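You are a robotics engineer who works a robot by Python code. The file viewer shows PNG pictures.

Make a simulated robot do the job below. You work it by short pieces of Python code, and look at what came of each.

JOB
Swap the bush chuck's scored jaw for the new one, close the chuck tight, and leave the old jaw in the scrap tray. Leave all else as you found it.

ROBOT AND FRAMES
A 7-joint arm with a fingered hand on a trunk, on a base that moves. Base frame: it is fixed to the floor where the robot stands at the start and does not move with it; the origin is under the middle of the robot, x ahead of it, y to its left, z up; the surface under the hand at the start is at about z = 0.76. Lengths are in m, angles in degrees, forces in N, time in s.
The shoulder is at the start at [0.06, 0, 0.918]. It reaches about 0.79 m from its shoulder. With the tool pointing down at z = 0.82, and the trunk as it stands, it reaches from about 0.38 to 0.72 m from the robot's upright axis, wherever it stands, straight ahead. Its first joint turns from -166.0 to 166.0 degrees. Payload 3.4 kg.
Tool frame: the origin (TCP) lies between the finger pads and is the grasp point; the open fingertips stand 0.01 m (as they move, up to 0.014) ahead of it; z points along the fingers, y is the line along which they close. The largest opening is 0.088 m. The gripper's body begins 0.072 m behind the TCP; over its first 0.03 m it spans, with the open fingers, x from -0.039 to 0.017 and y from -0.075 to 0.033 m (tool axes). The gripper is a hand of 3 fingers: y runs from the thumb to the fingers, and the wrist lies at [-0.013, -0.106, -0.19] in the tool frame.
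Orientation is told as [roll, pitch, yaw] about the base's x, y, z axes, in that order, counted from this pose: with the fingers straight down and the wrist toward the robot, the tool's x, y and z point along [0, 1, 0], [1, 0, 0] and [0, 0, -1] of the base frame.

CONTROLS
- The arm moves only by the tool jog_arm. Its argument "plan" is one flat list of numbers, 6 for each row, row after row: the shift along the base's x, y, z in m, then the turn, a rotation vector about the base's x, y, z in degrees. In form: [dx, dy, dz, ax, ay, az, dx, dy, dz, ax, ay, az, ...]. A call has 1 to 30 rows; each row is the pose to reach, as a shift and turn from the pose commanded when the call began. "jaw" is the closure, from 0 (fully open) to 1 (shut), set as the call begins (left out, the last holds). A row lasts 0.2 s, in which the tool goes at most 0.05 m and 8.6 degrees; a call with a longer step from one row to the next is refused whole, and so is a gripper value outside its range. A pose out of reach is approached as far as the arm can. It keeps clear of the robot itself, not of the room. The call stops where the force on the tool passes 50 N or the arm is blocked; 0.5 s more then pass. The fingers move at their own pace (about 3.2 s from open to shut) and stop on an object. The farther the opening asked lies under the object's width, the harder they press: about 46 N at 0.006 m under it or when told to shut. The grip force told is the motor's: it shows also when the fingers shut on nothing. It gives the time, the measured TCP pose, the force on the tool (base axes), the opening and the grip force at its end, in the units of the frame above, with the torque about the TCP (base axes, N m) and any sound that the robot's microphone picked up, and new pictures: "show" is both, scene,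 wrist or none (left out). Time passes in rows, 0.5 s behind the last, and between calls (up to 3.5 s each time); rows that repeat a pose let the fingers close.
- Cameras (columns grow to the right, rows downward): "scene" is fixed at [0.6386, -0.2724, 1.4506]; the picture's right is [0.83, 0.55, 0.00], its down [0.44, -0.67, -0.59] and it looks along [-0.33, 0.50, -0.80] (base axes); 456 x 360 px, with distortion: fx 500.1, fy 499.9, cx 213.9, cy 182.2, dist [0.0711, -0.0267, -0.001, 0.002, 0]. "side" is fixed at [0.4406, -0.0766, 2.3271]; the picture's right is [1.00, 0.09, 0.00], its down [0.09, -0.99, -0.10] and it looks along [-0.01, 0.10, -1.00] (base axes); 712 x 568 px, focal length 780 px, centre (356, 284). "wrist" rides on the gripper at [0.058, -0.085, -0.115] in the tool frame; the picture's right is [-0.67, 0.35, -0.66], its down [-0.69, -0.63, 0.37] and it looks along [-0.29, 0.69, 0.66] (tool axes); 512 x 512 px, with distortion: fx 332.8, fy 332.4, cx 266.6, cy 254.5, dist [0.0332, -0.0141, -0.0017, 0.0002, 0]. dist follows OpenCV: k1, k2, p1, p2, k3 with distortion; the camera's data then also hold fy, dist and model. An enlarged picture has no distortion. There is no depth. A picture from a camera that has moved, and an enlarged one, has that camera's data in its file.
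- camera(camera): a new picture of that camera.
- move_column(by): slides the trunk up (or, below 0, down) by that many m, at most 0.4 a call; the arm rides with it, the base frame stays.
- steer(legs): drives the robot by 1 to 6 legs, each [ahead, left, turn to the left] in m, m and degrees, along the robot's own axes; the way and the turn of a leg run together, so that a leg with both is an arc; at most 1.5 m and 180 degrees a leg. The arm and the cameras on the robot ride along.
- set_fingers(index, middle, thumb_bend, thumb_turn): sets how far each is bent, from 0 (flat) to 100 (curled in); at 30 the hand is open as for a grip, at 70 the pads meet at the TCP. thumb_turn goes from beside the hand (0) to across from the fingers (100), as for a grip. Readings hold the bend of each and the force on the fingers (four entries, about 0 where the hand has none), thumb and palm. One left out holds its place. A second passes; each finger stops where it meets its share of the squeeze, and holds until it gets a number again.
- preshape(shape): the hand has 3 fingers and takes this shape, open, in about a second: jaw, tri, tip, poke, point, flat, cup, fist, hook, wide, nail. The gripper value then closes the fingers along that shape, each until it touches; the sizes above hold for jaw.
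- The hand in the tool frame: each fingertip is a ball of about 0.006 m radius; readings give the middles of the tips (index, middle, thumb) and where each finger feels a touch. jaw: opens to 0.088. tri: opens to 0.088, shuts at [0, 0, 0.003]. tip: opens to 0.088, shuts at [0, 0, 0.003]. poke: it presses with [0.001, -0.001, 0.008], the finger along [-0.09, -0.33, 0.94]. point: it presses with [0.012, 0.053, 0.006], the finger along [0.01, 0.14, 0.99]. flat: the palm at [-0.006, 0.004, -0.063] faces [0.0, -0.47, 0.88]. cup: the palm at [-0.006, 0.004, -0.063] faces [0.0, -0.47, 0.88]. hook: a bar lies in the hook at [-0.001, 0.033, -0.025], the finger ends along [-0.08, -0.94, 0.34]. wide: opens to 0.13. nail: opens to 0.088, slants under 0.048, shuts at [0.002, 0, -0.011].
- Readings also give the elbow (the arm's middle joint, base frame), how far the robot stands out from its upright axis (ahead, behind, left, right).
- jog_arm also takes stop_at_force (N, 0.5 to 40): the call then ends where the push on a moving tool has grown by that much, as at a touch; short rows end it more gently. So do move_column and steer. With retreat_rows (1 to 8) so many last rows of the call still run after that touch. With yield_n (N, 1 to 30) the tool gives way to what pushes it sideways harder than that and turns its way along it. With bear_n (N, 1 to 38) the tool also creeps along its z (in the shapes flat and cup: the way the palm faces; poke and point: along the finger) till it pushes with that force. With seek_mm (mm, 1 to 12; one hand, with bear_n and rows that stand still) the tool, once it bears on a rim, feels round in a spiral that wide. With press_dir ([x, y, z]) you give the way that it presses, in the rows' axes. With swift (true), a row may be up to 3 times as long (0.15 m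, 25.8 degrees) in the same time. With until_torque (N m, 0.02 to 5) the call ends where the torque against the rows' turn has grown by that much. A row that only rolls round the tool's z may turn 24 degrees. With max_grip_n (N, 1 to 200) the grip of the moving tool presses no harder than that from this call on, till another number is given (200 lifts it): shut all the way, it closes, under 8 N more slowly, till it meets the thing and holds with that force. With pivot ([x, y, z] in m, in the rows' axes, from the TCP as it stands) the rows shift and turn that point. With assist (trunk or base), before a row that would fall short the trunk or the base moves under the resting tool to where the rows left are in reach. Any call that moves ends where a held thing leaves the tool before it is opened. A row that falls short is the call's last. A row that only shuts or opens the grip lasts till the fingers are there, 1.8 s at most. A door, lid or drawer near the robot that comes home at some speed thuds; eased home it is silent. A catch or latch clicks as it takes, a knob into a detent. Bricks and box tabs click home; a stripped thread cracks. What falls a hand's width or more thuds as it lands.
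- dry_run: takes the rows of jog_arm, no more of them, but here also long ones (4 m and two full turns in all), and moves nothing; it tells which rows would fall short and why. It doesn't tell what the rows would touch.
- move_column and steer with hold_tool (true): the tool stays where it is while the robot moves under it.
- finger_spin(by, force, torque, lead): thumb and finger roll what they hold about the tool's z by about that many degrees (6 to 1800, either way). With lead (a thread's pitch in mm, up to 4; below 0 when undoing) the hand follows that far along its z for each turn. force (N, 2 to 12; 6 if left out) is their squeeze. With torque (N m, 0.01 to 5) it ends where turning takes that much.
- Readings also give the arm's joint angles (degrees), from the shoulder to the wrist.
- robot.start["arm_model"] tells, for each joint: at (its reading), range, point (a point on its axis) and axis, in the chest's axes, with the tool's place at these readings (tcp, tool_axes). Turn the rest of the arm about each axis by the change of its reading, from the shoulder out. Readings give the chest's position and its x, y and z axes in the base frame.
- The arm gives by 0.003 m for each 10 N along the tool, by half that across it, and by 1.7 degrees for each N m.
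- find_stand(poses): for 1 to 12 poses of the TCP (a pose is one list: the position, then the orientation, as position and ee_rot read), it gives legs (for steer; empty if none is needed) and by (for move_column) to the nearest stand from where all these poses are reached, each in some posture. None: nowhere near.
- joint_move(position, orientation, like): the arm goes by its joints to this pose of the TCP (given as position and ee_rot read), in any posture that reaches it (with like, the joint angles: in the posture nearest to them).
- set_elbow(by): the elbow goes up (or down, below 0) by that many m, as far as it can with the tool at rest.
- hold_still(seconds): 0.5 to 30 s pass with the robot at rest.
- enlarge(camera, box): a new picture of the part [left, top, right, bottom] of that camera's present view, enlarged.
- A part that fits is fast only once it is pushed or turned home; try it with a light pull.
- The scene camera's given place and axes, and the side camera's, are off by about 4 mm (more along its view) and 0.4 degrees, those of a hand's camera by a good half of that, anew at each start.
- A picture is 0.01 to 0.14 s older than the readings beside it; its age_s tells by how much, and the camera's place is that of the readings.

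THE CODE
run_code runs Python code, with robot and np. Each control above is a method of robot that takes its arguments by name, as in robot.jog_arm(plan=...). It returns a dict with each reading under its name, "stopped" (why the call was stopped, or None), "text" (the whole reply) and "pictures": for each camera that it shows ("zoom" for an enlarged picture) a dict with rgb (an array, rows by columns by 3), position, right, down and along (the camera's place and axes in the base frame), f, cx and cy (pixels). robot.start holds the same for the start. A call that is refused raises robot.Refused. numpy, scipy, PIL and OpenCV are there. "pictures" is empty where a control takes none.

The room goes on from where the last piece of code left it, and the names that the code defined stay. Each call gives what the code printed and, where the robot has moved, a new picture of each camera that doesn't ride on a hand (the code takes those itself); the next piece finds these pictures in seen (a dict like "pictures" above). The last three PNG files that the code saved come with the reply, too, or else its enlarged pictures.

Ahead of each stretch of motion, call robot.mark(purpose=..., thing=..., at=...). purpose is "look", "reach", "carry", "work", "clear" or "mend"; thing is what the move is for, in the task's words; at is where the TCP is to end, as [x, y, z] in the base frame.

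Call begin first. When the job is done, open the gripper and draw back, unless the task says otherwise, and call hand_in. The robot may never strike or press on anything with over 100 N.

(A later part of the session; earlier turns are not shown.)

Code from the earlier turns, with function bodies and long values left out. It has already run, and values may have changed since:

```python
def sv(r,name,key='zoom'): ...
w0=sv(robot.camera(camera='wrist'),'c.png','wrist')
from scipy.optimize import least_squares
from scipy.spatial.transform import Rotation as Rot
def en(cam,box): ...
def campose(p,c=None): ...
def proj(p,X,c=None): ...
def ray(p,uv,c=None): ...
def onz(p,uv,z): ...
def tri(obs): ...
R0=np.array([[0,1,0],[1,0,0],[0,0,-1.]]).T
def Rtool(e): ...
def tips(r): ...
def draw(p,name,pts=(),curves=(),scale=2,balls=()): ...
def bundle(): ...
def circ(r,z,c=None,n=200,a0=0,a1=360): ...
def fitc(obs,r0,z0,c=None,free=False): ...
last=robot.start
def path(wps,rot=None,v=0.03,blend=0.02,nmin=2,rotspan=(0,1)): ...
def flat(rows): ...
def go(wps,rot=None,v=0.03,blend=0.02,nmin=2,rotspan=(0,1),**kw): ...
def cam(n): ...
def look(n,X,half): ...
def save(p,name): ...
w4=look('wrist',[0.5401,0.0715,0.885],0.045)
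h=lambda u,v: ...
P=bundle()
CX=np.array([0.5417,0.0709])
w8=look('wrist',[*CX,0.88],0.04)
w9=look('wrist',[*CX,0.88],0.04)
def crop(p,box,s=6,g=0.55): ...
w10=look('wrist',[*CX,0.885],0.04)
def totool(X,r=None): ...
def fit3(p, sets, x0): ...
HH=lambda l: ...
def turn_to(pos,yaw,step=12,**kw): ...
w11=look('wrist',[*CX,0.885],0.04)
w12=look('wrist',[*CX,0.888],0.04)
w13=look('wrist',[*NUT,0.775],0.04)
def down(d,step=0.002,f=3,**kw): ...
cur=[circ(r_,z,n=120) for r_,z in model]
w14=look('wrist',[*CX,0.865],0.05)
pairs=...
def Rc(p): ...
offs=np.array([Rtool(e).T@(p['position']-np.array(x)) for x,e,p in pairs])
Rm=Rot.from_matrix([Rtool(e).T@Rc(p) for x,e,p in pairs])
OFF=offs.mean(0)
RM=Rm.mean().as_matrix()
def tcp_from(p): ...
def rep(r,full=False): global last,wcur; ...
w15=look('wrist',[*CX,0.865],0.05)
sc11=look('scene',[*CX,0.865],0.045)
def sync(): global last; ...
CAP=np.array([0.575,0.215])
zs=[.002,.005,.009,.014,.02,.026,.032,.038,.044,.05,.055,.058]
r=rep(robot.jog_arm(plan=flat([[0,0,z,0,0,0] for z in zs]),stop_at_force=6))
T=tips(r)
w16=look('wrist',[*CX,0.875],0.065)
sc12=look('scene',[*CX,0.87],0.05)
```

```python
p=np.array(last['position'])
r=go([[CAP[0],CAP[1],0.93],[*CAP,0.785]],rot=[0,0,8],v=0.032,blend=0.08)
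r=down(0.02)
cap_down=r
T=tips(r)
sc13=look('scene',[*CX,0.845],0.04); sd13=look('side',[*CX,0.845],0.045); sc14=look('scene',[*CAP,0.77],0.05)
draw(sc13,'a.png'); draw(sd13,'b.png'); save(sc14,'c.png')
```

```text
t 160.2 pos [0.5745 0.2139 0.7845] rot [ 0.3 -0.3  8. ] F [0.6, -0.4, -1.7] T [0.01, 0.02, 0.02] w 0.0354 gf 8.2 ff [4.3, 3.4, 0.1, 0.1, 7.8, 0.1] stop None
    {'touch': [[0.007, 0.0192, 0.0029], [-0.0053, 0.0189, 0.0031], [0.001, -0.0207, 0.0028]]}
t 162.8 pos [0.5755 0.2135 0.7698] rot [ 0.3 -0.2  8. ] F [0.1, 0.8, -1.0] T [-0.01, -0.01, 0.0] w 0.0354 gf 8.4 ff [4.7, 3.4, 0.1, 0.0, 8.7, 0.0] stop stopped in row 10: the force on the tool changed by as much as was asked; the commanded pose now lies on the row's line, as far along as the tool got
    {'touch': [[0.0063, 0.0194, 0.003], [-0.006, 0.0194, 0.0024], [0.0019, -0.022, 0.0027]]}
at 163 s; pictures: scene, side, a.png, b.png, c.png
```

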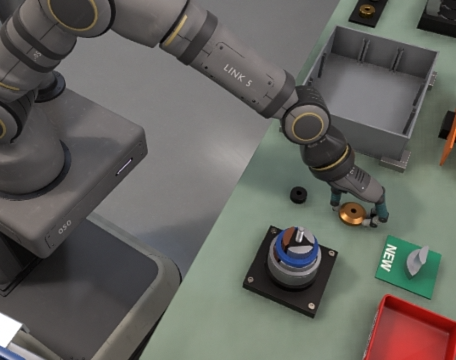

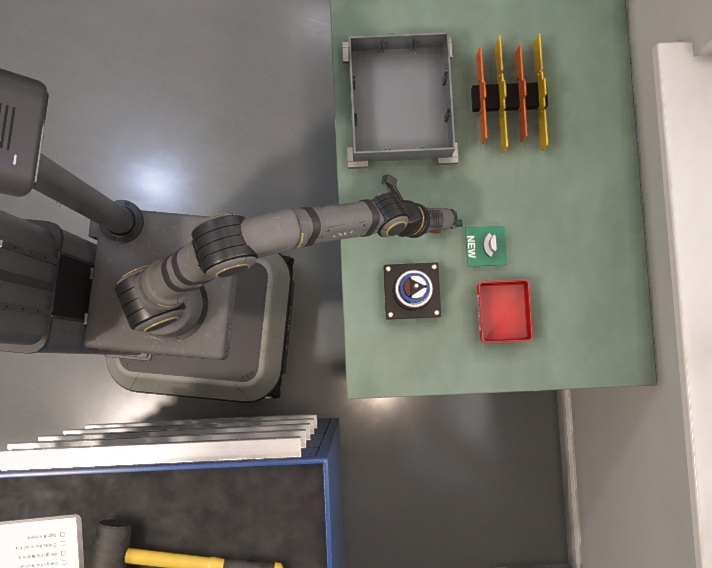

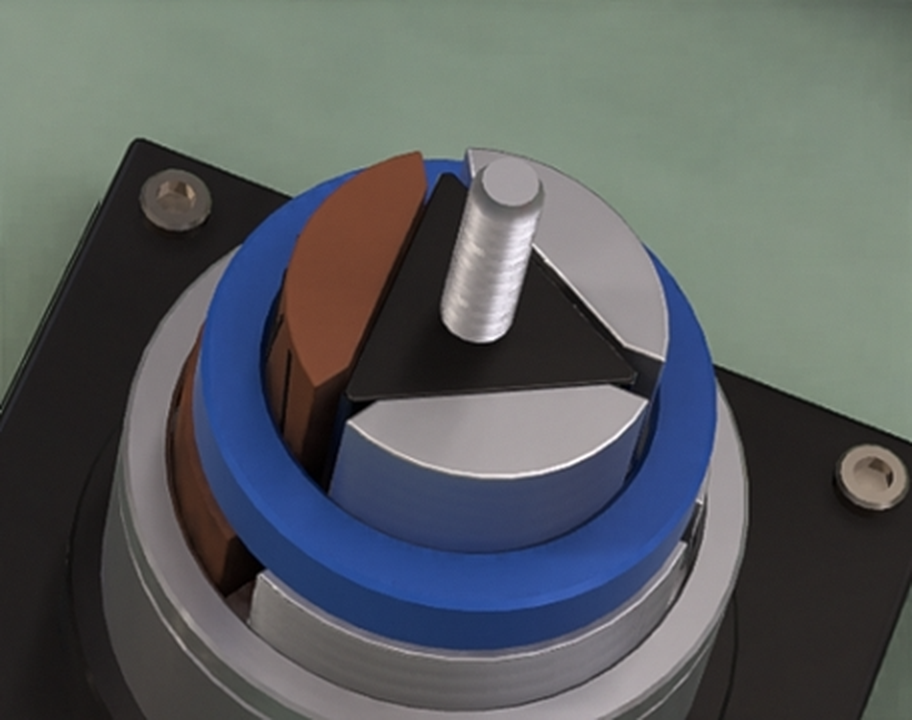

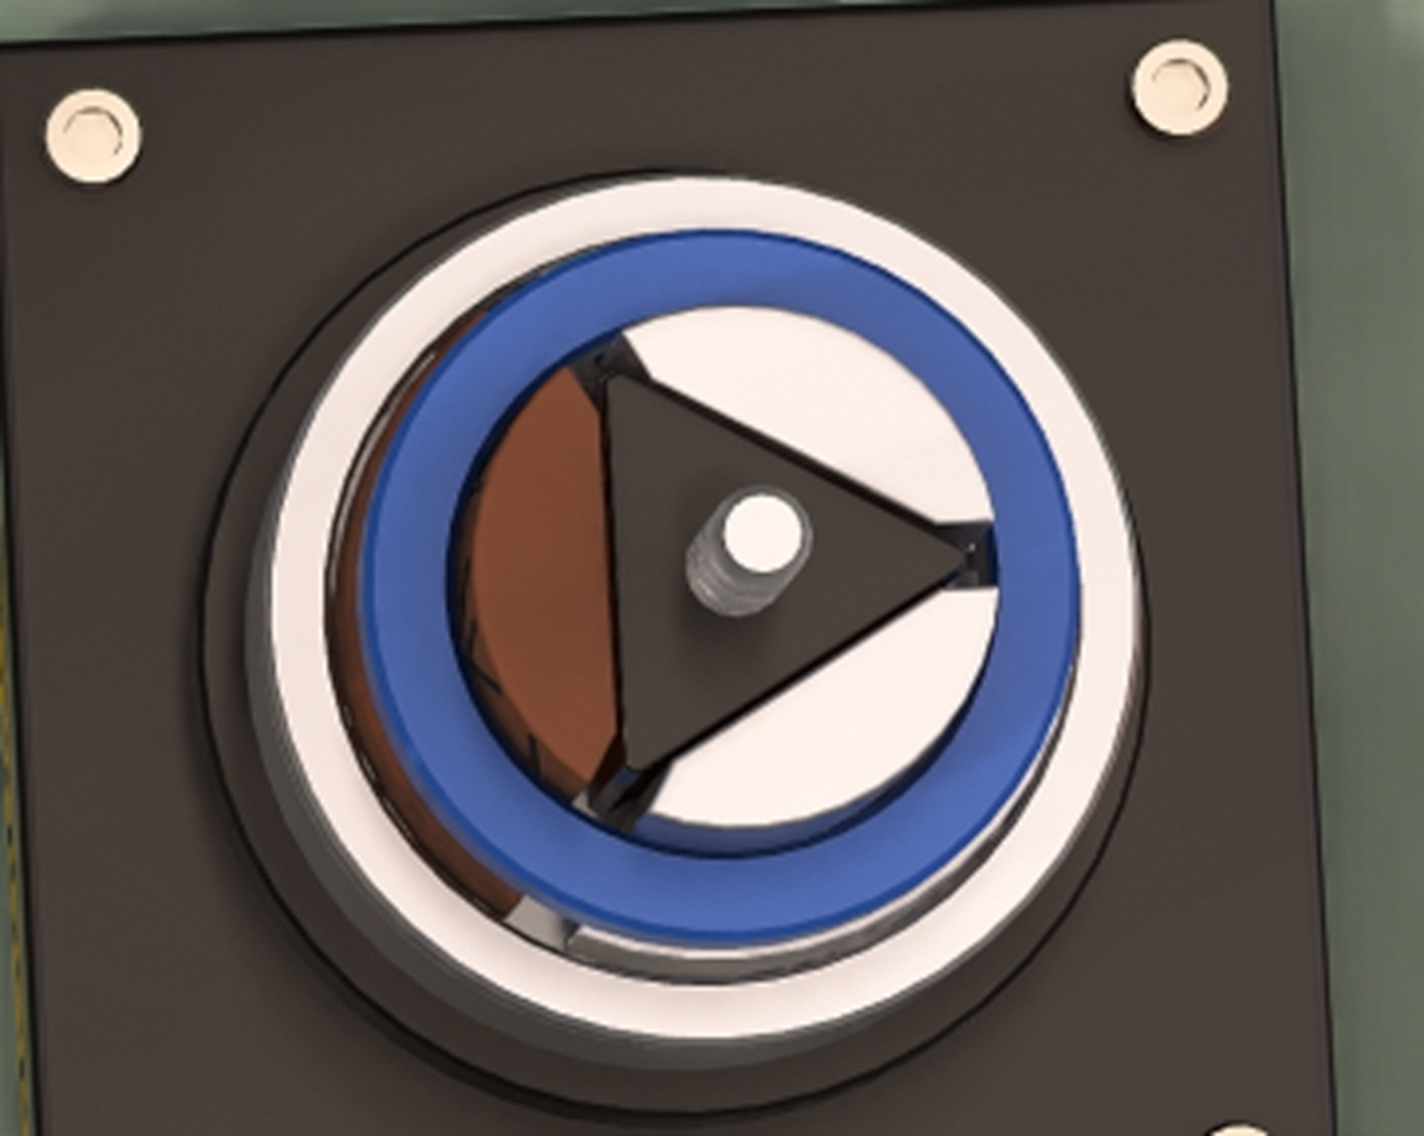

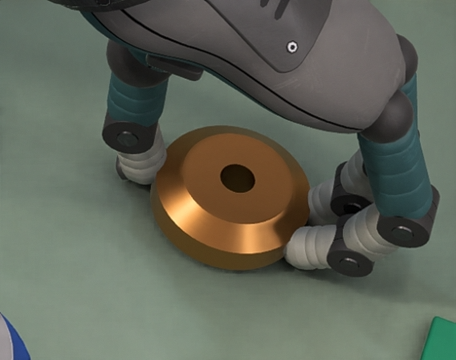

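```python
robot.mark(purpose='clear',thing="the chuck's brass cap",at=[*CAP,0.82])
rep(robot.jog_arm(plan=[0]*6,jaw=0.4))
robot.mark(purpose='reach',thing="the chuck's blue ring",at=[*CX,0.841])
p=np.array(last['position'])
r=go([[p[0],p[1],0.935],[CX[0],CX[1],0.935],[0.5415,0.0707,0.86]],rot=[0,0,8],v=0.036,blend=0.06,jaw=0.19)
print(r['fingertips'])
T=tips(r)
w17=look('wrist',[*CX,0.845],0.06); sc15=look('scene',[*CX,0.845],0.055)
draw(w17,'a.png',T,cur[:1]+cur[4:],balls=T); draw(sc15,'b.png',T,cur[:1]+cur[4:],balls=T)
```

```text
t 164.0 pos [0.5747 0.2136 0.7701] rot [ 0.3 -0.3  8. ] F [0.3, -0.3, 0.2] T [0.02, -0.05, 0.02] w 0.0523 gf 0.0 ff [0.0, 0.4, 0.1, 0.1, 0.1, 0.0] stop None
    {'mean force': [-0.15, 0.01, -0.31], 'touch': [None, [-0.0102, 0.032, 0.0105], None]}
t 167.5 pos [0.5426 0.0702 0.8585] rot [0.1 0.1 7.5] F [-0.1, 0.0, 0.6] T [0.02, 0.02, -0.02] w 0.0717 gf 0.0 ff [0.1, 0.0, 0.0, 0.0, 0.0, 0.1] stop None
[[0.0078, 0.0406, 0.0034], [-0.0079, 0.0426, 0.0028], [-0.0001, -0.0419, 0.0036]]
at 167 s; pictures: scene, side, a.png, b.png
```

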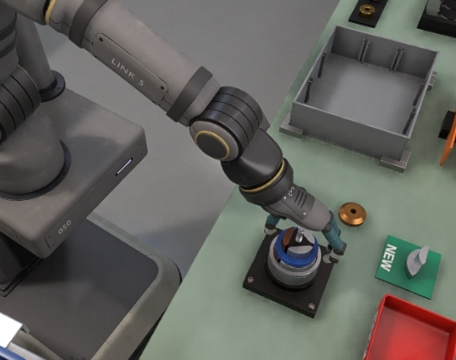

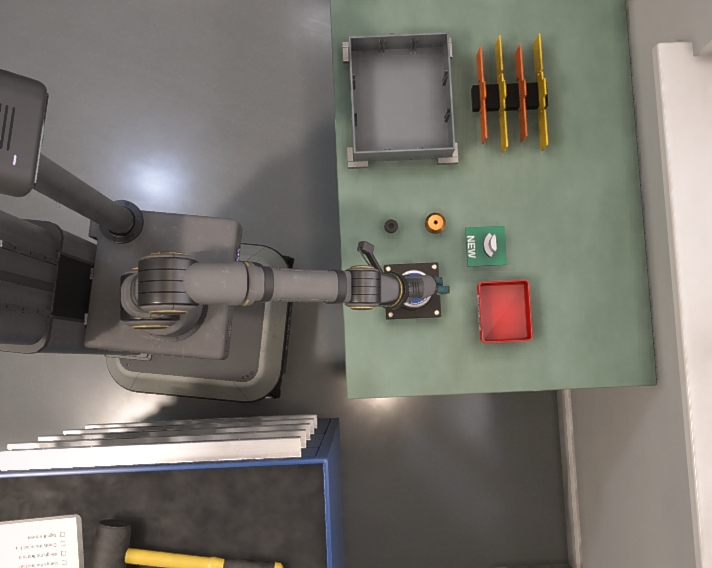

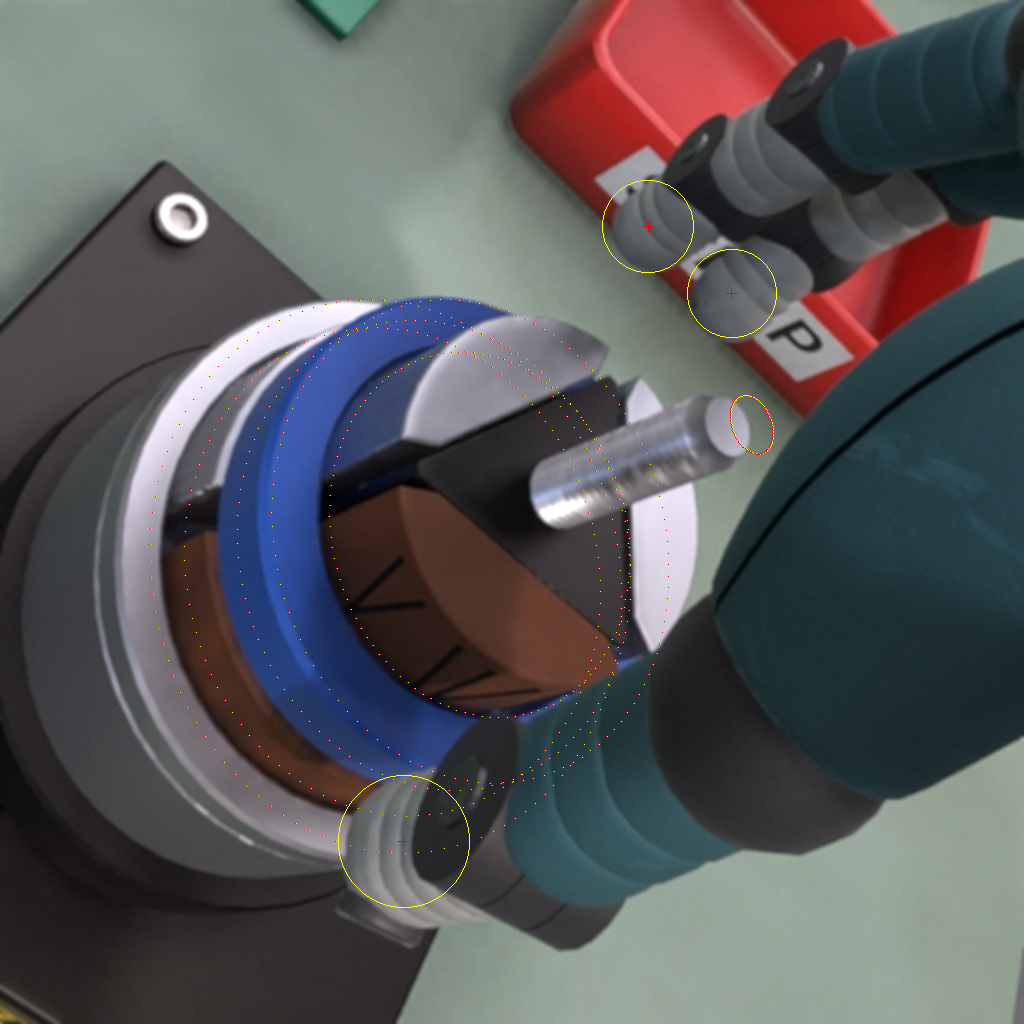

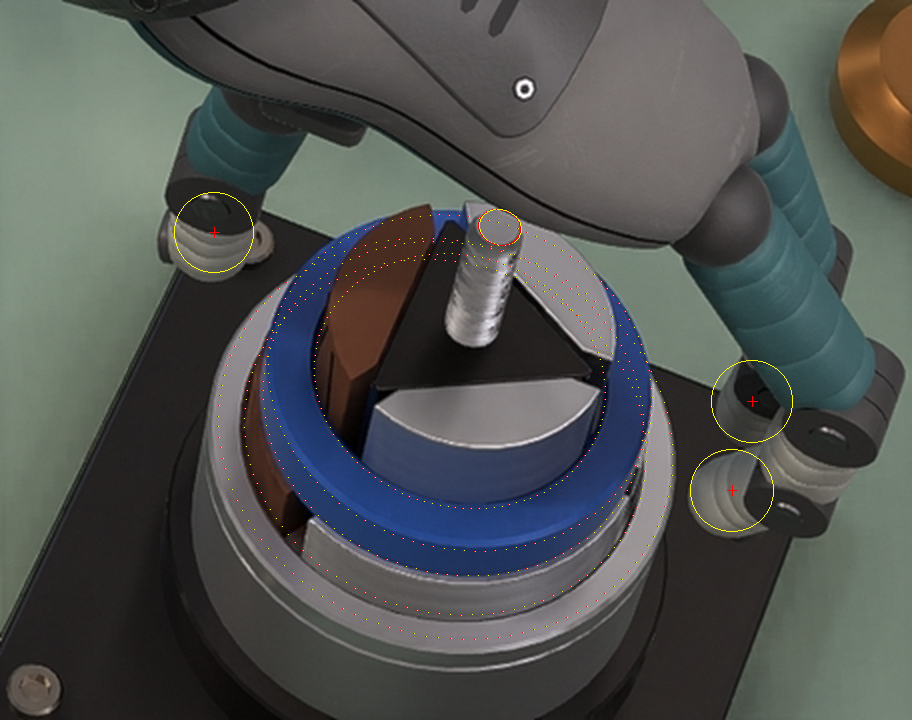

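```python
p=np.array(last['position'])
r=go([p+[-0.0005,0.0005,-0.019]],v=0.01)
r=rep(robot.jog_arm(plan=[0]*6,jaw=1.0,max_grip_n=7),True)
ring_grip=r
T=tips(r)
w18=look('wrist',[*CX,0.845],0.06); sc16=look('scene',[*CX,0.845],0.055)
draw(w18,'a.png',T,cur[:1],balls=T); draw(sc16,'b.png',T,balls=T)
```

```text
t 168.6 pos [0.5395 0.0713 0.8399] rot [0.1 0.1 7.6] F [0.0, 0.7, -0.6] T [-0.01, -0.01, 0.0] w 0.0717 gf 0.0 ff [0.2, 0.0, 0.0, 0.1, 0.0, 0.0] stop None
t: 170.1
position: [0.54, 0.0704, 0.8399]
ee_rot: [0.1, 0.0, 7.6]
contact_force: [0.9, 0.2, 0.1]
mean force: [0.52, 0.38, 0.0]
wrist_torque: [0.0, 0.0, -0.01]
grip_width: 0.0531
finger_force: 7.5
shape: tri
bend: [46.0, 47.0, 45.0, 99.0]
finger forces: [3.5, 2.7, 0.0, 0.0, 5.6, 0.0]
fingertips: [[0.007, 0.0322, 0.0028], [-0.008, 0.0308, 0.0033], [0.0006, -0.0347, 0.0034]]
touch: [[0.0069, 0.0282, 0.0033], [-0.0057, 0.0272, 0.0026], [-0.0005, -0.0285, 0.0036]]
joint angles: [-7.2, 14.3, -0.5, 107.1, 2.0, 21.8, -2.5]
elbow: [0.1568, 0.0119, 1.1644]
joints allow a turn about the tool's z of: [0.0, -120.0]
trunk travel left (down, up): [-0.392, 0.198]
robot x, y, heading: [-0.0037, 0.0031, 0.1]
stands out: [0.6, 0.245, 0.237, 0.237]
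chest position: [-0.0004, 0.0003, 0.9186]
chest axes: [[1.0, 0.0, 0.0002], [0.0, 1.0, -0.0006], [-0.0002, 0.0006, 1.0]]
steady [0.54   0.0711 0.8398] [0.1  0.13 7.57]
at 170 s; pictures: scene, side, a.png, b.png
```

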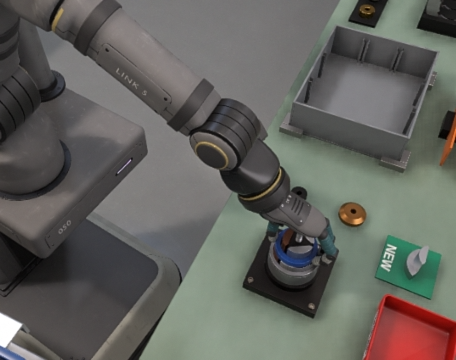

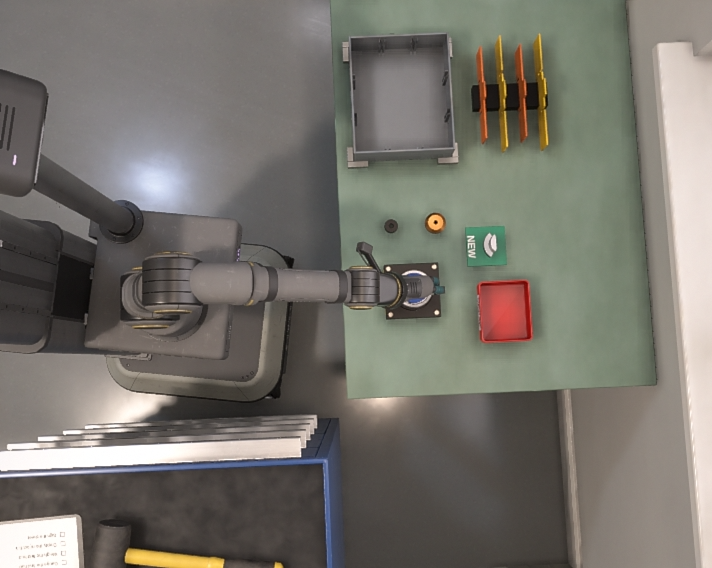

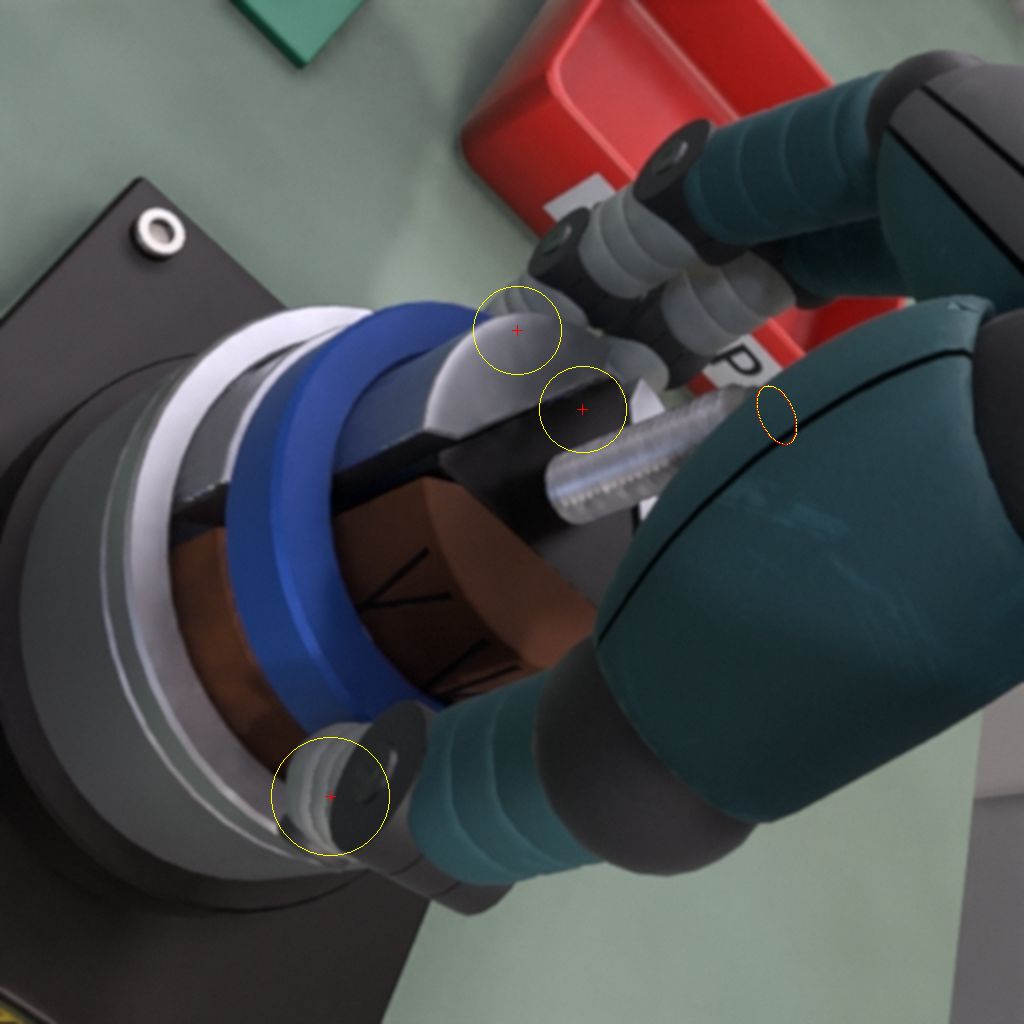

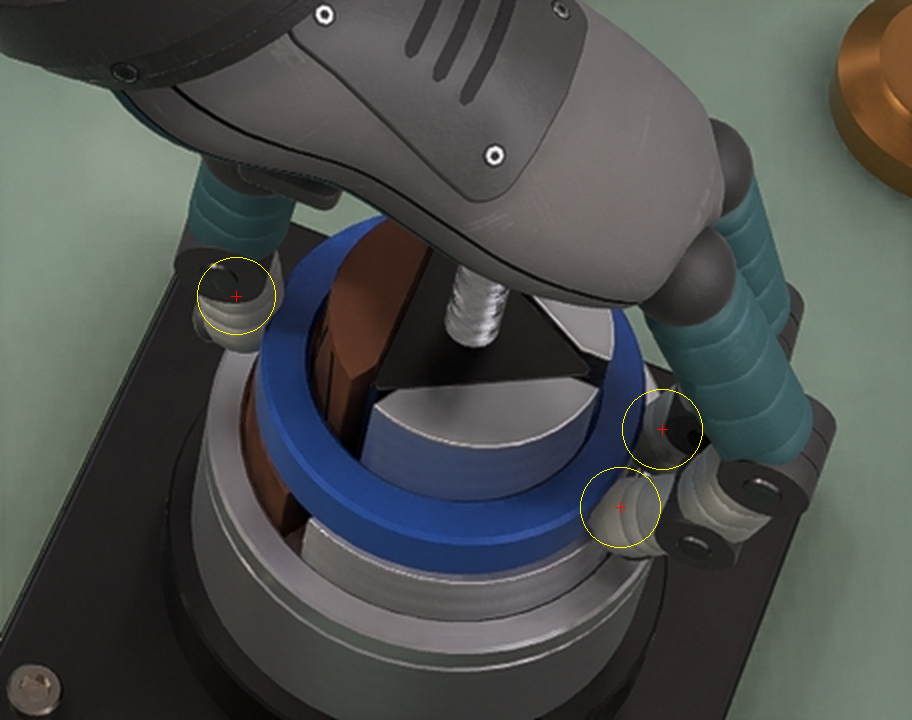

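```python
RING=np.array([0.55,-0.045])
robot.mark(purpose='carry',thing="the chuck's blue ring, to the bench",at=[*RING,0.77])
zs=[.002,.005,.009,.014,.02,.026,.032,.04,.048,.056,.064,.07,.074]
r=rep(robot.jog_arm(plan=flat([[0.0006,0,z,0,0,0] for z in zs]),stop_at_force=5))
w19=look('wrist',[*CX,0.865],0.07); sc17=look('scene',[*CX,0.865],0.055)
draw(w19,'a.png'); draw(sc17,'b.png')
```

```text
t 173.8 pos [0.542  0.072  0.9137] rot [0.1 0.1 7.6] F [-1.2, 0.6, -1.0] T [0.01, 0.0, 0.0] w 0.0534 gf 6.7 ff [3.4, 3.1, 0.0, 0.0, 6.5, 0.0] stop None
    {'touch': [[0.0071, 0.0268, 0.0027], [-0.006, 0.0273, 0.003], [-0.0002, -0.0301, 0.0031]]}
at 174 s; pictures: scene, side, a.png, b.png
```

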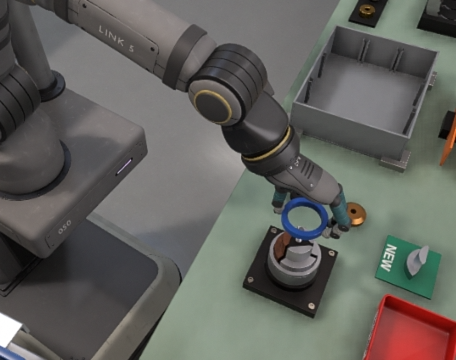

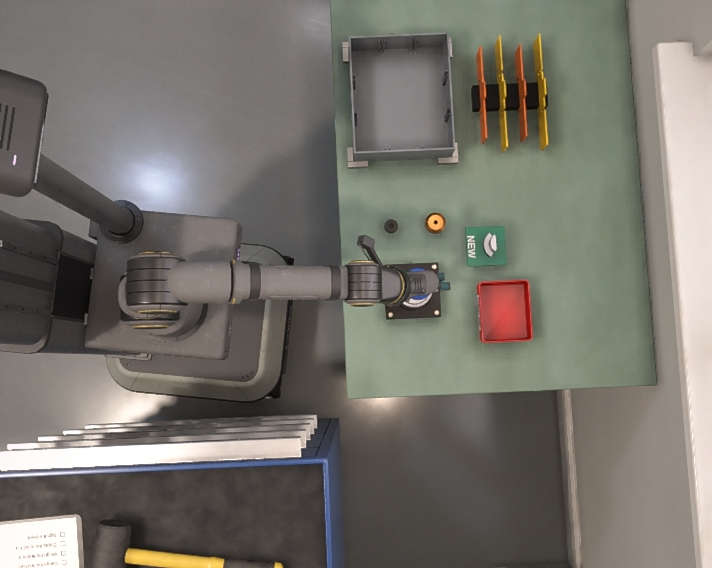

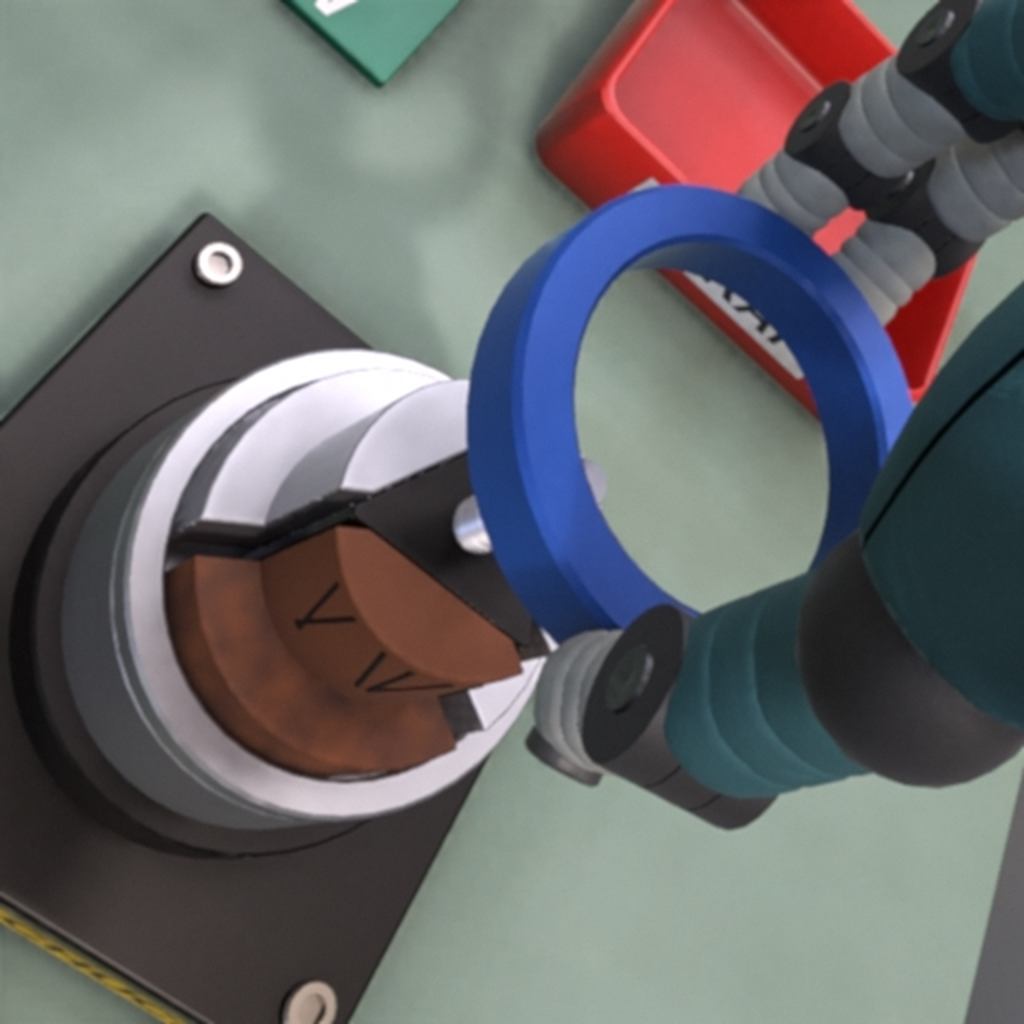

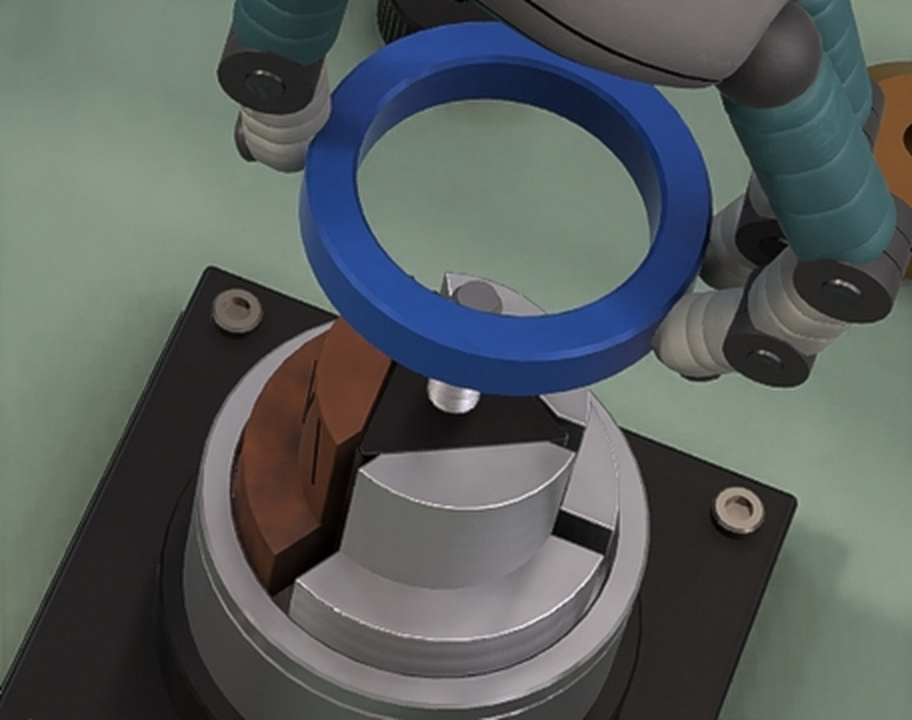

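```python
r=go([[RING[0],RING[1],0.918],[*RING,0.784]],rot=[0,0,8],v=0.032,blend=0.06)
r=down(0.02)
ring_down=r
sc18=look('scene',[*CX,0.845],0.04); sd18=look('side',[*CX,0.845],0.045); sc19=look('scene',[*RING,0.77],0.05)
draw(sc18,'a.png'); draw(sd18,'b.png'); save(wcur,'c.png')
```

```text
t 176.6 pos [ 0.5505 -0.0456  0.7836] rot [-0.4 -0.1  8. ] F [0.4, 0.8, -1.5] T [0.02, 0.01, 0.05] w 0.0534 gf 7.2 ff [3.6, 2.5, 0.1, 0.0, 6.1, 0.0] stop None
    {'touch': [[0.0069, 0.0282, 0.0027], [-0.0053, 0.0264, 0.004], [0.001, -0.0303, 0.0039]]}
t 179.1 pos [ 0.5501 -0.0455  0.771 ] rot [-0.4 -0.1  8. ] F [0.5, -0.1, -0.6] T [0.0, 0.03, 0.0] w 0.0519 gf 6.8 ff [3.6, 2.8, 0.0, 0.1, 6.3, 0.0] stop stopped in row 10: the force on the tool changed by as much as was asked; the commanded pose now lies on the row's line, as far along as the tool got
    {'touch': [[0.0072, 0.0278, 0.0027], [-0.0067, 0.0273, 0.0048], [-0.0011, -0.0292, 0.0025]]}
at 179 s; pictures: scene, side, a.png, b.png, c.png
```

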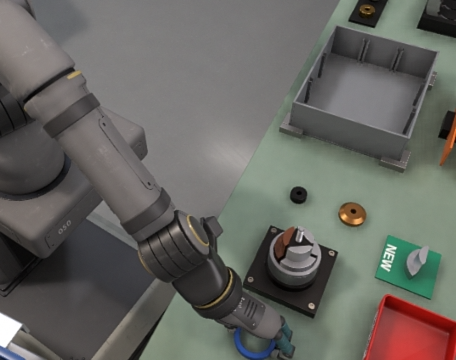

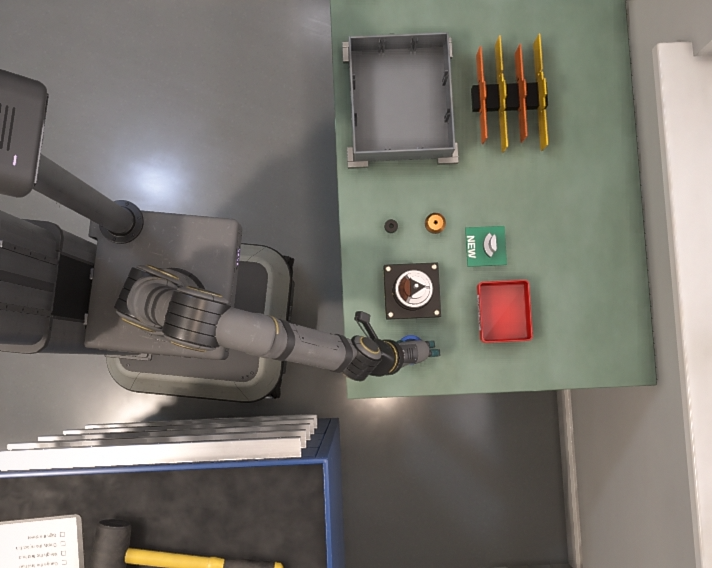

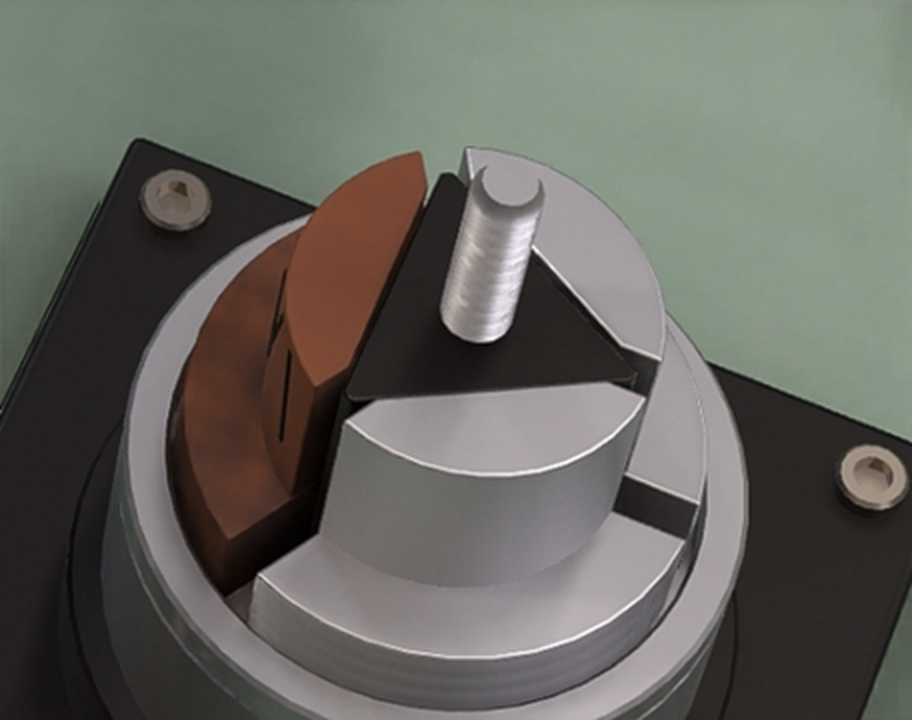

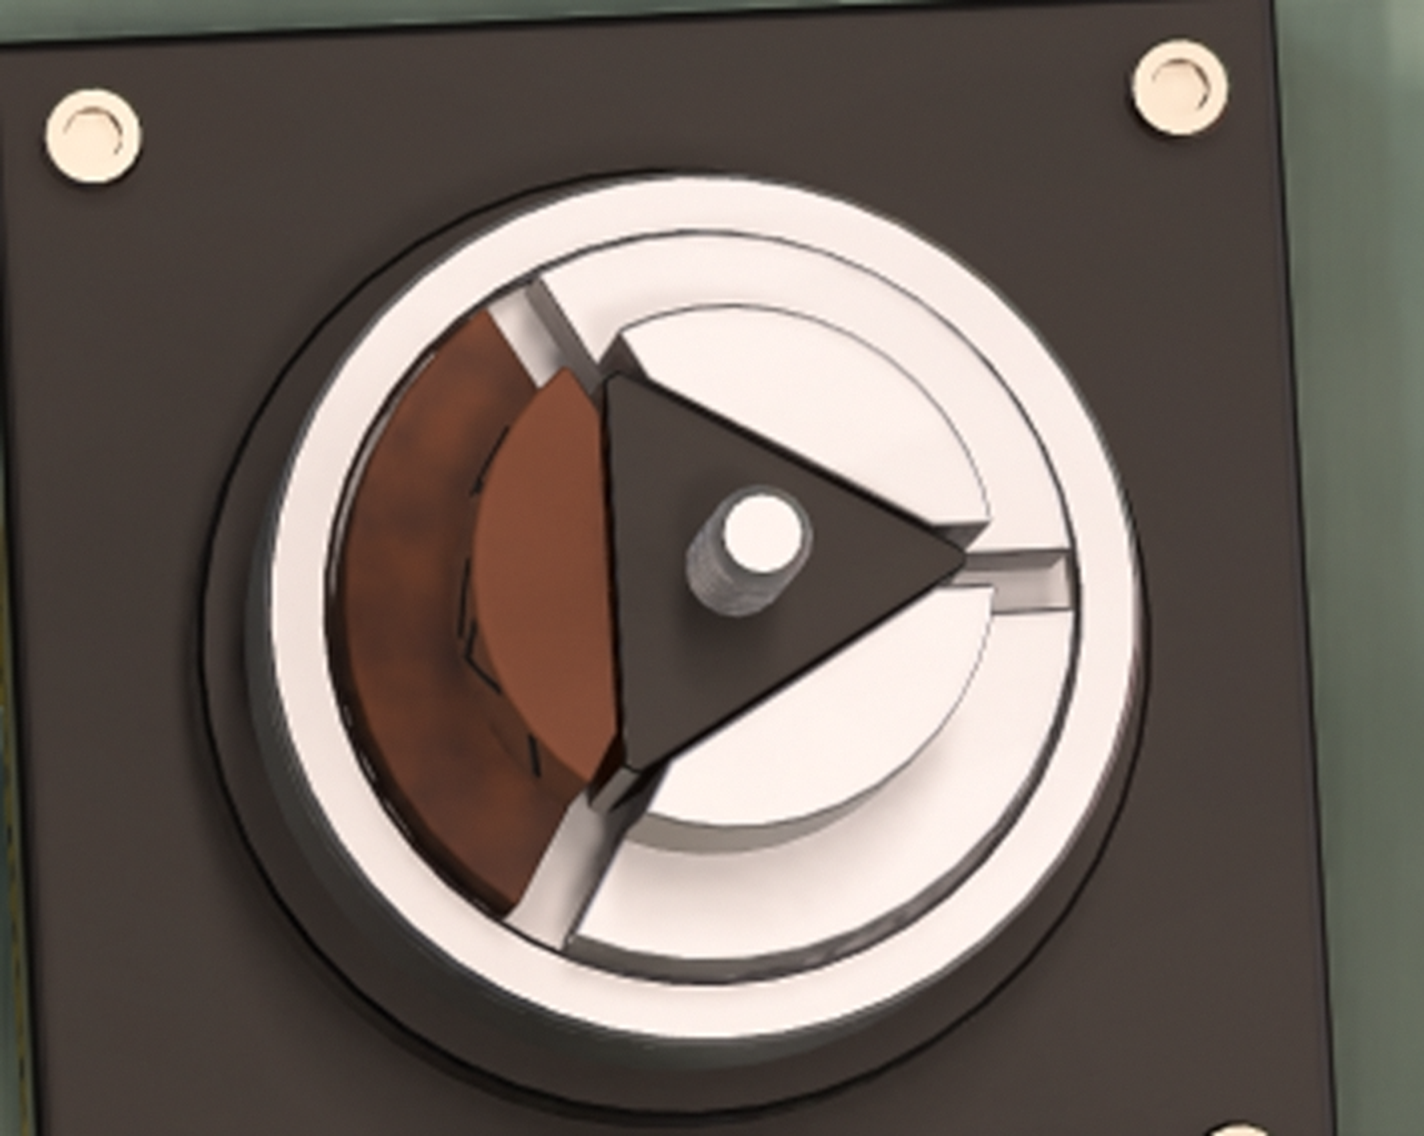

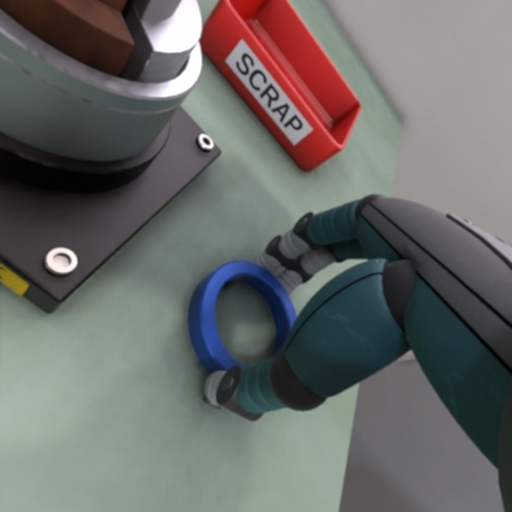

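```python
J={}
for k,a,b in [('o_top+',(420,151),(568,366)),('o_top-',(316,388),(590,783)),('o_in+',(427,190),(600,414)),('o_in-',(350,369),(615,735)),('o_sh-',(227,540),(519,897)),
  ('n1_top',(467,147),(622,332)),('n2_top',(347,421),(651,811)),('n1b',(660,359),(989,521)),('n2b',(643,398),(992,586)),('n2sh',(258,575),(579,934)),
  ('core+',(446,172),(610,372)),('core-',(347,401),(632,770)),('coreb',(637,381),(966,555)),('stud',(512,186),(763,533))]:
    X,e=tri([(sc18,h(*a)),(sd18,h(*b))]); J[k]=X
U=-np.array([np.cos(np.radians(8.1)),np.sin(np.radians(8.1)),0]); V=np.array([-np.sin(np.radians(8.1)),np.cos(np.radians(8.1)),0]); C3=np.array([*CX,0])
uvz=lambda X:(np.array([(X-C3)@U,(X-C3)@V,X[2]])*1000).round(1)
for k,X in J.items(): print(k,X,uvz(X))
def lean(a,yaw=0):
    R=Rot.from_euler('z',yaw,degrees=True)*Rot.from_rotvec(-V*a,degrees=True)*Rot.from_euler('z',-81.9,degrees=True)
    return R.as_euler('xyz',degrees=True)
NJ=(P['jtop+']+P['jtop-'])/2; print('new',NJ)
for a in (0,25,30,35,40,45):
    e=lean(a); print(a,e.round(1),Rtool(e)@np.array([-0.013,-0.106,-0.19]))
    print(robot.find_stand(poses=[[float(x) for x in [*(NJ+[0,0,-0.004]),*e]],[float(x) for x in [*(NJ+[0,0,0.06]),*e]],[0.527,0.069,0.855,*map(float,e)],[0.527,0.069,0.92,*map(float,e)]])['text'])
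```

```text
o_top+ [0.5268 0.0853 0.8582] [ 12.7  16.4 858.2]
o_top- [0.5316 0.0522 0.8579] [ 12.6 -17.1 857.9]
o_in+ [0.5298 0.0818 0.8573] [ 10.3  12.5 857.3]
o_in- [0.5334 0.0563 0.8579] [ 10.2 -13.3 857.9]
o_sh- [0.5281 0.0446 0.8306] [ 17.1 -24.1 830.6]
n1_top [0.531  0.0885 0.8585] [  8.1  18.9 858.5]
n2_top [0.5366 0.0503 0.8582] [  8.  -19.6 858.2]
n1b [0.5616 0.0761 0.8583] [-20.4   2.4 858.3]
n2b [0.5622 0.071  0.8579] [-20.3  -2.8 857.9]
n2sh [0.5333 0.042  0.8318] [ 12.4 -27.4 831.8]
core+ [0.5303 0.0853 0.8568] [  9.2  15.9 856.8]
core- [0.535  0.0537 0.856 ] [  9.1 -16.1 856. ]
coreb [0.5603 0.0735 0.856 ] [-18.8  -0.  856. ]
stud [0.5418 0.0708 0.8845] [ -0.1  -0.1 884.5]
new [0.6941 0.1777 0.8071]
0 [  0.    0.  -81.9] [-0.0278  0.1031  0.19  ]
legs: [[0.15, 0.225, 0.0]]
by: 0.1
25 [ 25.    0.  -81.9] [-0.1061  0.092   0.1667]
legs: [[0.15, 0.075, 0.0]]
by: 0.0
30 [ 30.    0.  -81.9] [-0.1201  0.09    0.158 ]
legs: [[0.15, 0.075, 0.0]]
by: 0.0
35 [ 35.    0.  -81.9] [-0.1334  0.0881  0.1482]
legs: [[0.15, 0.0, 0.0]]
by: 0.0
40 [ 40.    0.  -81.9] [-0.1457  0.0863  0.1372]
legs: [[0.075, 0.075, 0.0]]
by: 0.0
45 [ 45.    0.  -81.9] [-0.157   0.0847  0.1252]
legs: [[0.075, 0.075, 0.0]]
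by: 0.0
at 179 s; pictures: scene, side
```

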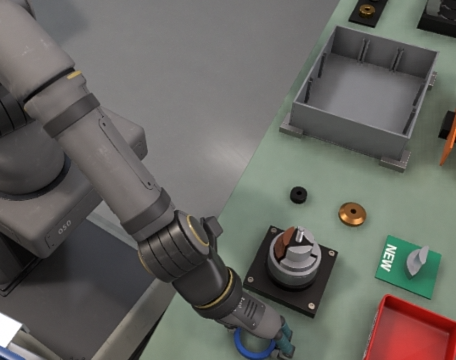

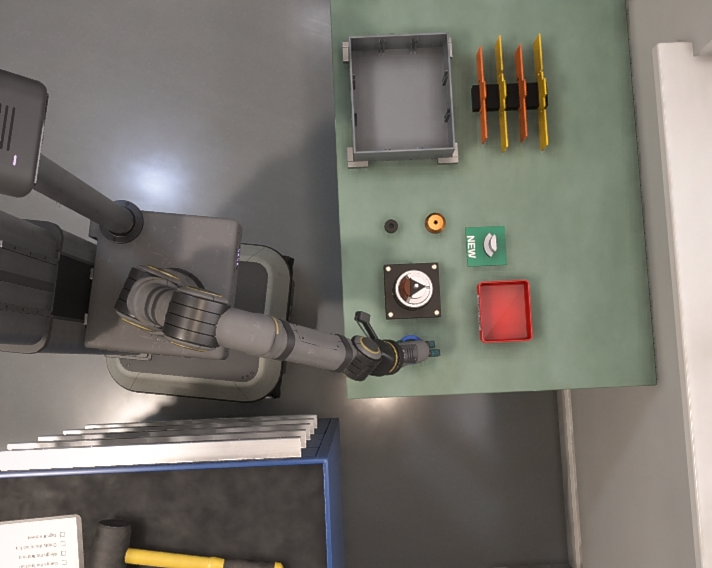

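```python
am=robot.start['arm_model']; q0=np.array(am['at']); PT=np.array(am['point']); AX=np.array(am['axis']); RG=np.array(am['range'])
def fk(q,chest=np.array([0,0,0.9186])):
    R=np.eye(3); t=np.zeros(3); pts=[]
    for i in range(7):
        pts.append(R@PT[i]+t)
        Ri=Rot.from_rotvec(AX[i]/np.linalg.norm(AX[i])*(q[i]-q0[i]),degrees=True).as_matrix()
        t=t+R@(PT[i]-Ri@PT[i]); R=R@Ri
    return R@np.array(am['tcp'])+t+chest, R@np.array(am['tool_axes']).T, np.array(pts)+chest
def ik(X,e,qi,chest=np.array([0,0,0.9186])):
    def res(q):
        x,R,_=fk(q,chest); return np.r_[(x-X)*1000,Rot.from_matrix(R@Rtool(e).T).as_rotvec(degrees=True)*3,(q-qi)*0.01]
    s=least_squares(res,np.clip(qi,RG[:,0]+1,RG[:,1]-1),bounds=(RG[:,0],RG[:,1])); return s.x.round(0),np.linalg.norm(s.fun[:6]).round(1),fk(s.x,chest)[2][[3,5]].round(3).tolist()
print(fk(last['joint angles'])[0],last['position'])
qi=np.array([-27.7,20.9,-10.1,89.5,-35.9,60.3,84.2])
for a in (0,20,30,40,45,50):
    print(a)
    for X in ([0.527,0.069,0.855],NJ+[0,0,-.004],NJ+[0,0,.05],[0.73,0.04,0.805]):
        print('  ',ik(np.array(X),lean(a),qi))
def dry(poses):
    p0=np.array(last['position']); rows=[list(np.array(X)-p0)+list(Rot.from_matrix(Rtool(e)@Rtool(last['ee_rot']).T).as_rotvec(degrees=True)) for X,e in poses]
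    print(robot.dry_run(plan=flat(rows))['text'])
for a in (40,45,50):
    e=lean(a); dry([([0.55,-0.045,0.92],[0,0,8]),([0.52,0.069,0.92],e),([0.527,0.069,0.855],e),([0.527,0.069,0.93],e),(NJ+[0,0,.05],e),(NJ+[0,0,-.004],e)])
```

```text
[ 0.5503 -0.0457  0.7713] [ 0.5501 -0.0455  0.771 ]
0
   (array([-31.,  33., -14.,  78., -29.,  79., 109.]), np.float64(0.0), [[0.21, 0.08, 1.119], [0.5, 0.172, 1.045]])
   (array([-27.,  76., -13.,  14., -23.,  84., 104.]), np.float64(60.3), [[0.297, 0.11, 0.949], [0.578, 0.241, 0.984]])
   (array([-27.,  71., -12.,  14., -26.,  87., 102.]), np.float64(65.5), [[0.294, 0.109, 0.971], [0.571, 0.24, 1.032]])
   (array([-14.,  76., -15.,  14., -23.,  78.,  94.]), np.float64(54.0), [[0.315, 0.056, 0.948], [0.619, 0.123, 0.983]])
20
   (array([-37.,  21., -16.,  99., -42.,  60., 132.]), np.float64(0.0), [[0.165, 0.066, 1.151], [0.436, 0.163, 1.029]])
   (array([-29.,  78., -19.,  14., -23.,  79., 116.]), np.float64(21.6), [[0.295, 0.116, 0.943], [0.573, 0.255, 0.971]])
   (array([-29.,  73., -22.,  14., -20.,  81., 113.]), np.float64(26.2), [[0.292, 0.115, 0.966], [0.567, 0.252, 1.022]])
   (array([-15.,  77., -14.,  14., -26.,  72., 106.]), np.float64(13.8), [[0.315, 0.058, 0.944], [0.619, 0.127, 0.974]])
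30
   (array([-39.,  17., -16., 108., -52.,  53., 148.]), np.float64(0.0), [[0.15, 0.059, 1.159], [0.407, 0.159, 1.013]])
   (array([-29.,  79., -13.,  14., -33.,  76., 125.]), np.float64(3.7), [[0.293, 0.12, 0.938], [0.569, 0.264, 0.96]])
   (array([-29.,  73., -15.,  14., -31.,  79., 121.]), np.float64(7.7), [[0.291, 0.119, 0.962], [0.564, 0.261, 1.012]])
   (array([-18.,  68., -14.,  34., -32.,  60., 119.]), np.float64(0.0), [[0.305, 0.069, 0.987], [0.61, 0.13, 0.963]])
40
   (array([-39.,  14., -14., 116., -66.,  49., 167.]), np.float64(0.0), [[0.141, 0.053, 1.163], [0.382, 0.155, 0.992]])
   (array([-36.,  65., -19.,  44., -37.,  59., 142.]), np.float64(0.0), [[0.269, 0.138, 0.999], [0.549, 0.264, 0.94]])
   (array([-35.,  61., -18.,  40., -37.,  64., 137.]), np.float64(0.0), [[0.267, 0.131, 1.015], [0.549, 0.264, 0.994]])
   (array([-25.,  60., -23.,  54., -35.,  43., 135.]), np.float64(0.0), [[0.285, 0.088, 1.023], [0.585, 0.126, 0.942]])
45
   (array([-74.,  20., -52., 119., -62.,  38., 172.]), np.float64(0.0), [[0.118, 0.098, 1.156], [0.37, 0.154, 0.98]])
   (array([-40.,  63., -23.,  51., -40.,  53., 151.]), np.float64(0.0), [[0.259, 0.146, 1.009], [0.537, 0.262, 0.928]])
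   (array([-38.,  58., -21.,  49., -40.,  58., 145.]), np.float64(0.0), [[0.255, 0.137, 1.029], [0.537, 0.262, 0.982]])
   (array([-29.,  59., -29.,  61., -37.,  37., 143.]), np.float64(0.0), [[0.277, 0.1, 1.028], [0.573, 0.125, 0.93]])
50
   (array([-95.,  49., -82., 122., -14.,  19., 144.]), np.float64(0.0), [[0.075, 0.201, 1.086], [0.36, 0.152, 0.967]])
   (array([-43.,  62., -27.,  57., -43.,  48., 159.]), np.float64(0.0), [[0.25, 0.155, 1.014], [0.527, 0.261, 0.915]])
   (array([-42.,  56., -25.,  56., -43.,  52., 153.]), np.float64(0.0), [[0.245, 0.145, 1.037], [0.527, 0.261, 0.969]])
   (array([-34.,  60., -37.,  66., -37.,  30., 151.]), np.float64(0.0), [[0.27, 0.117, 1.025], [0.563, 0.123, 0.917]])
every row is in reach
fingertips at the last pose, as now bent (base frame): [[0.706, 0.148, 0.805], [0.695, 0.147, 0.794], [0.69, 0.212, 0.799]]
every row is in reach
fingertips at the last pose, as now bent (base frame): [[0.706, 0.148, 0.806], [0.696, 0.147, 0.794], [0.69, 0.212, 0.799]]
every row is in reach
fingertips at the last pose, as now bent (base frame): [[0.706, 0.148, 0.807], [0.696, 0.147, 0.794], [0.691, 0.212, 0.799]]
at 179 s; pictures: scene, side
```

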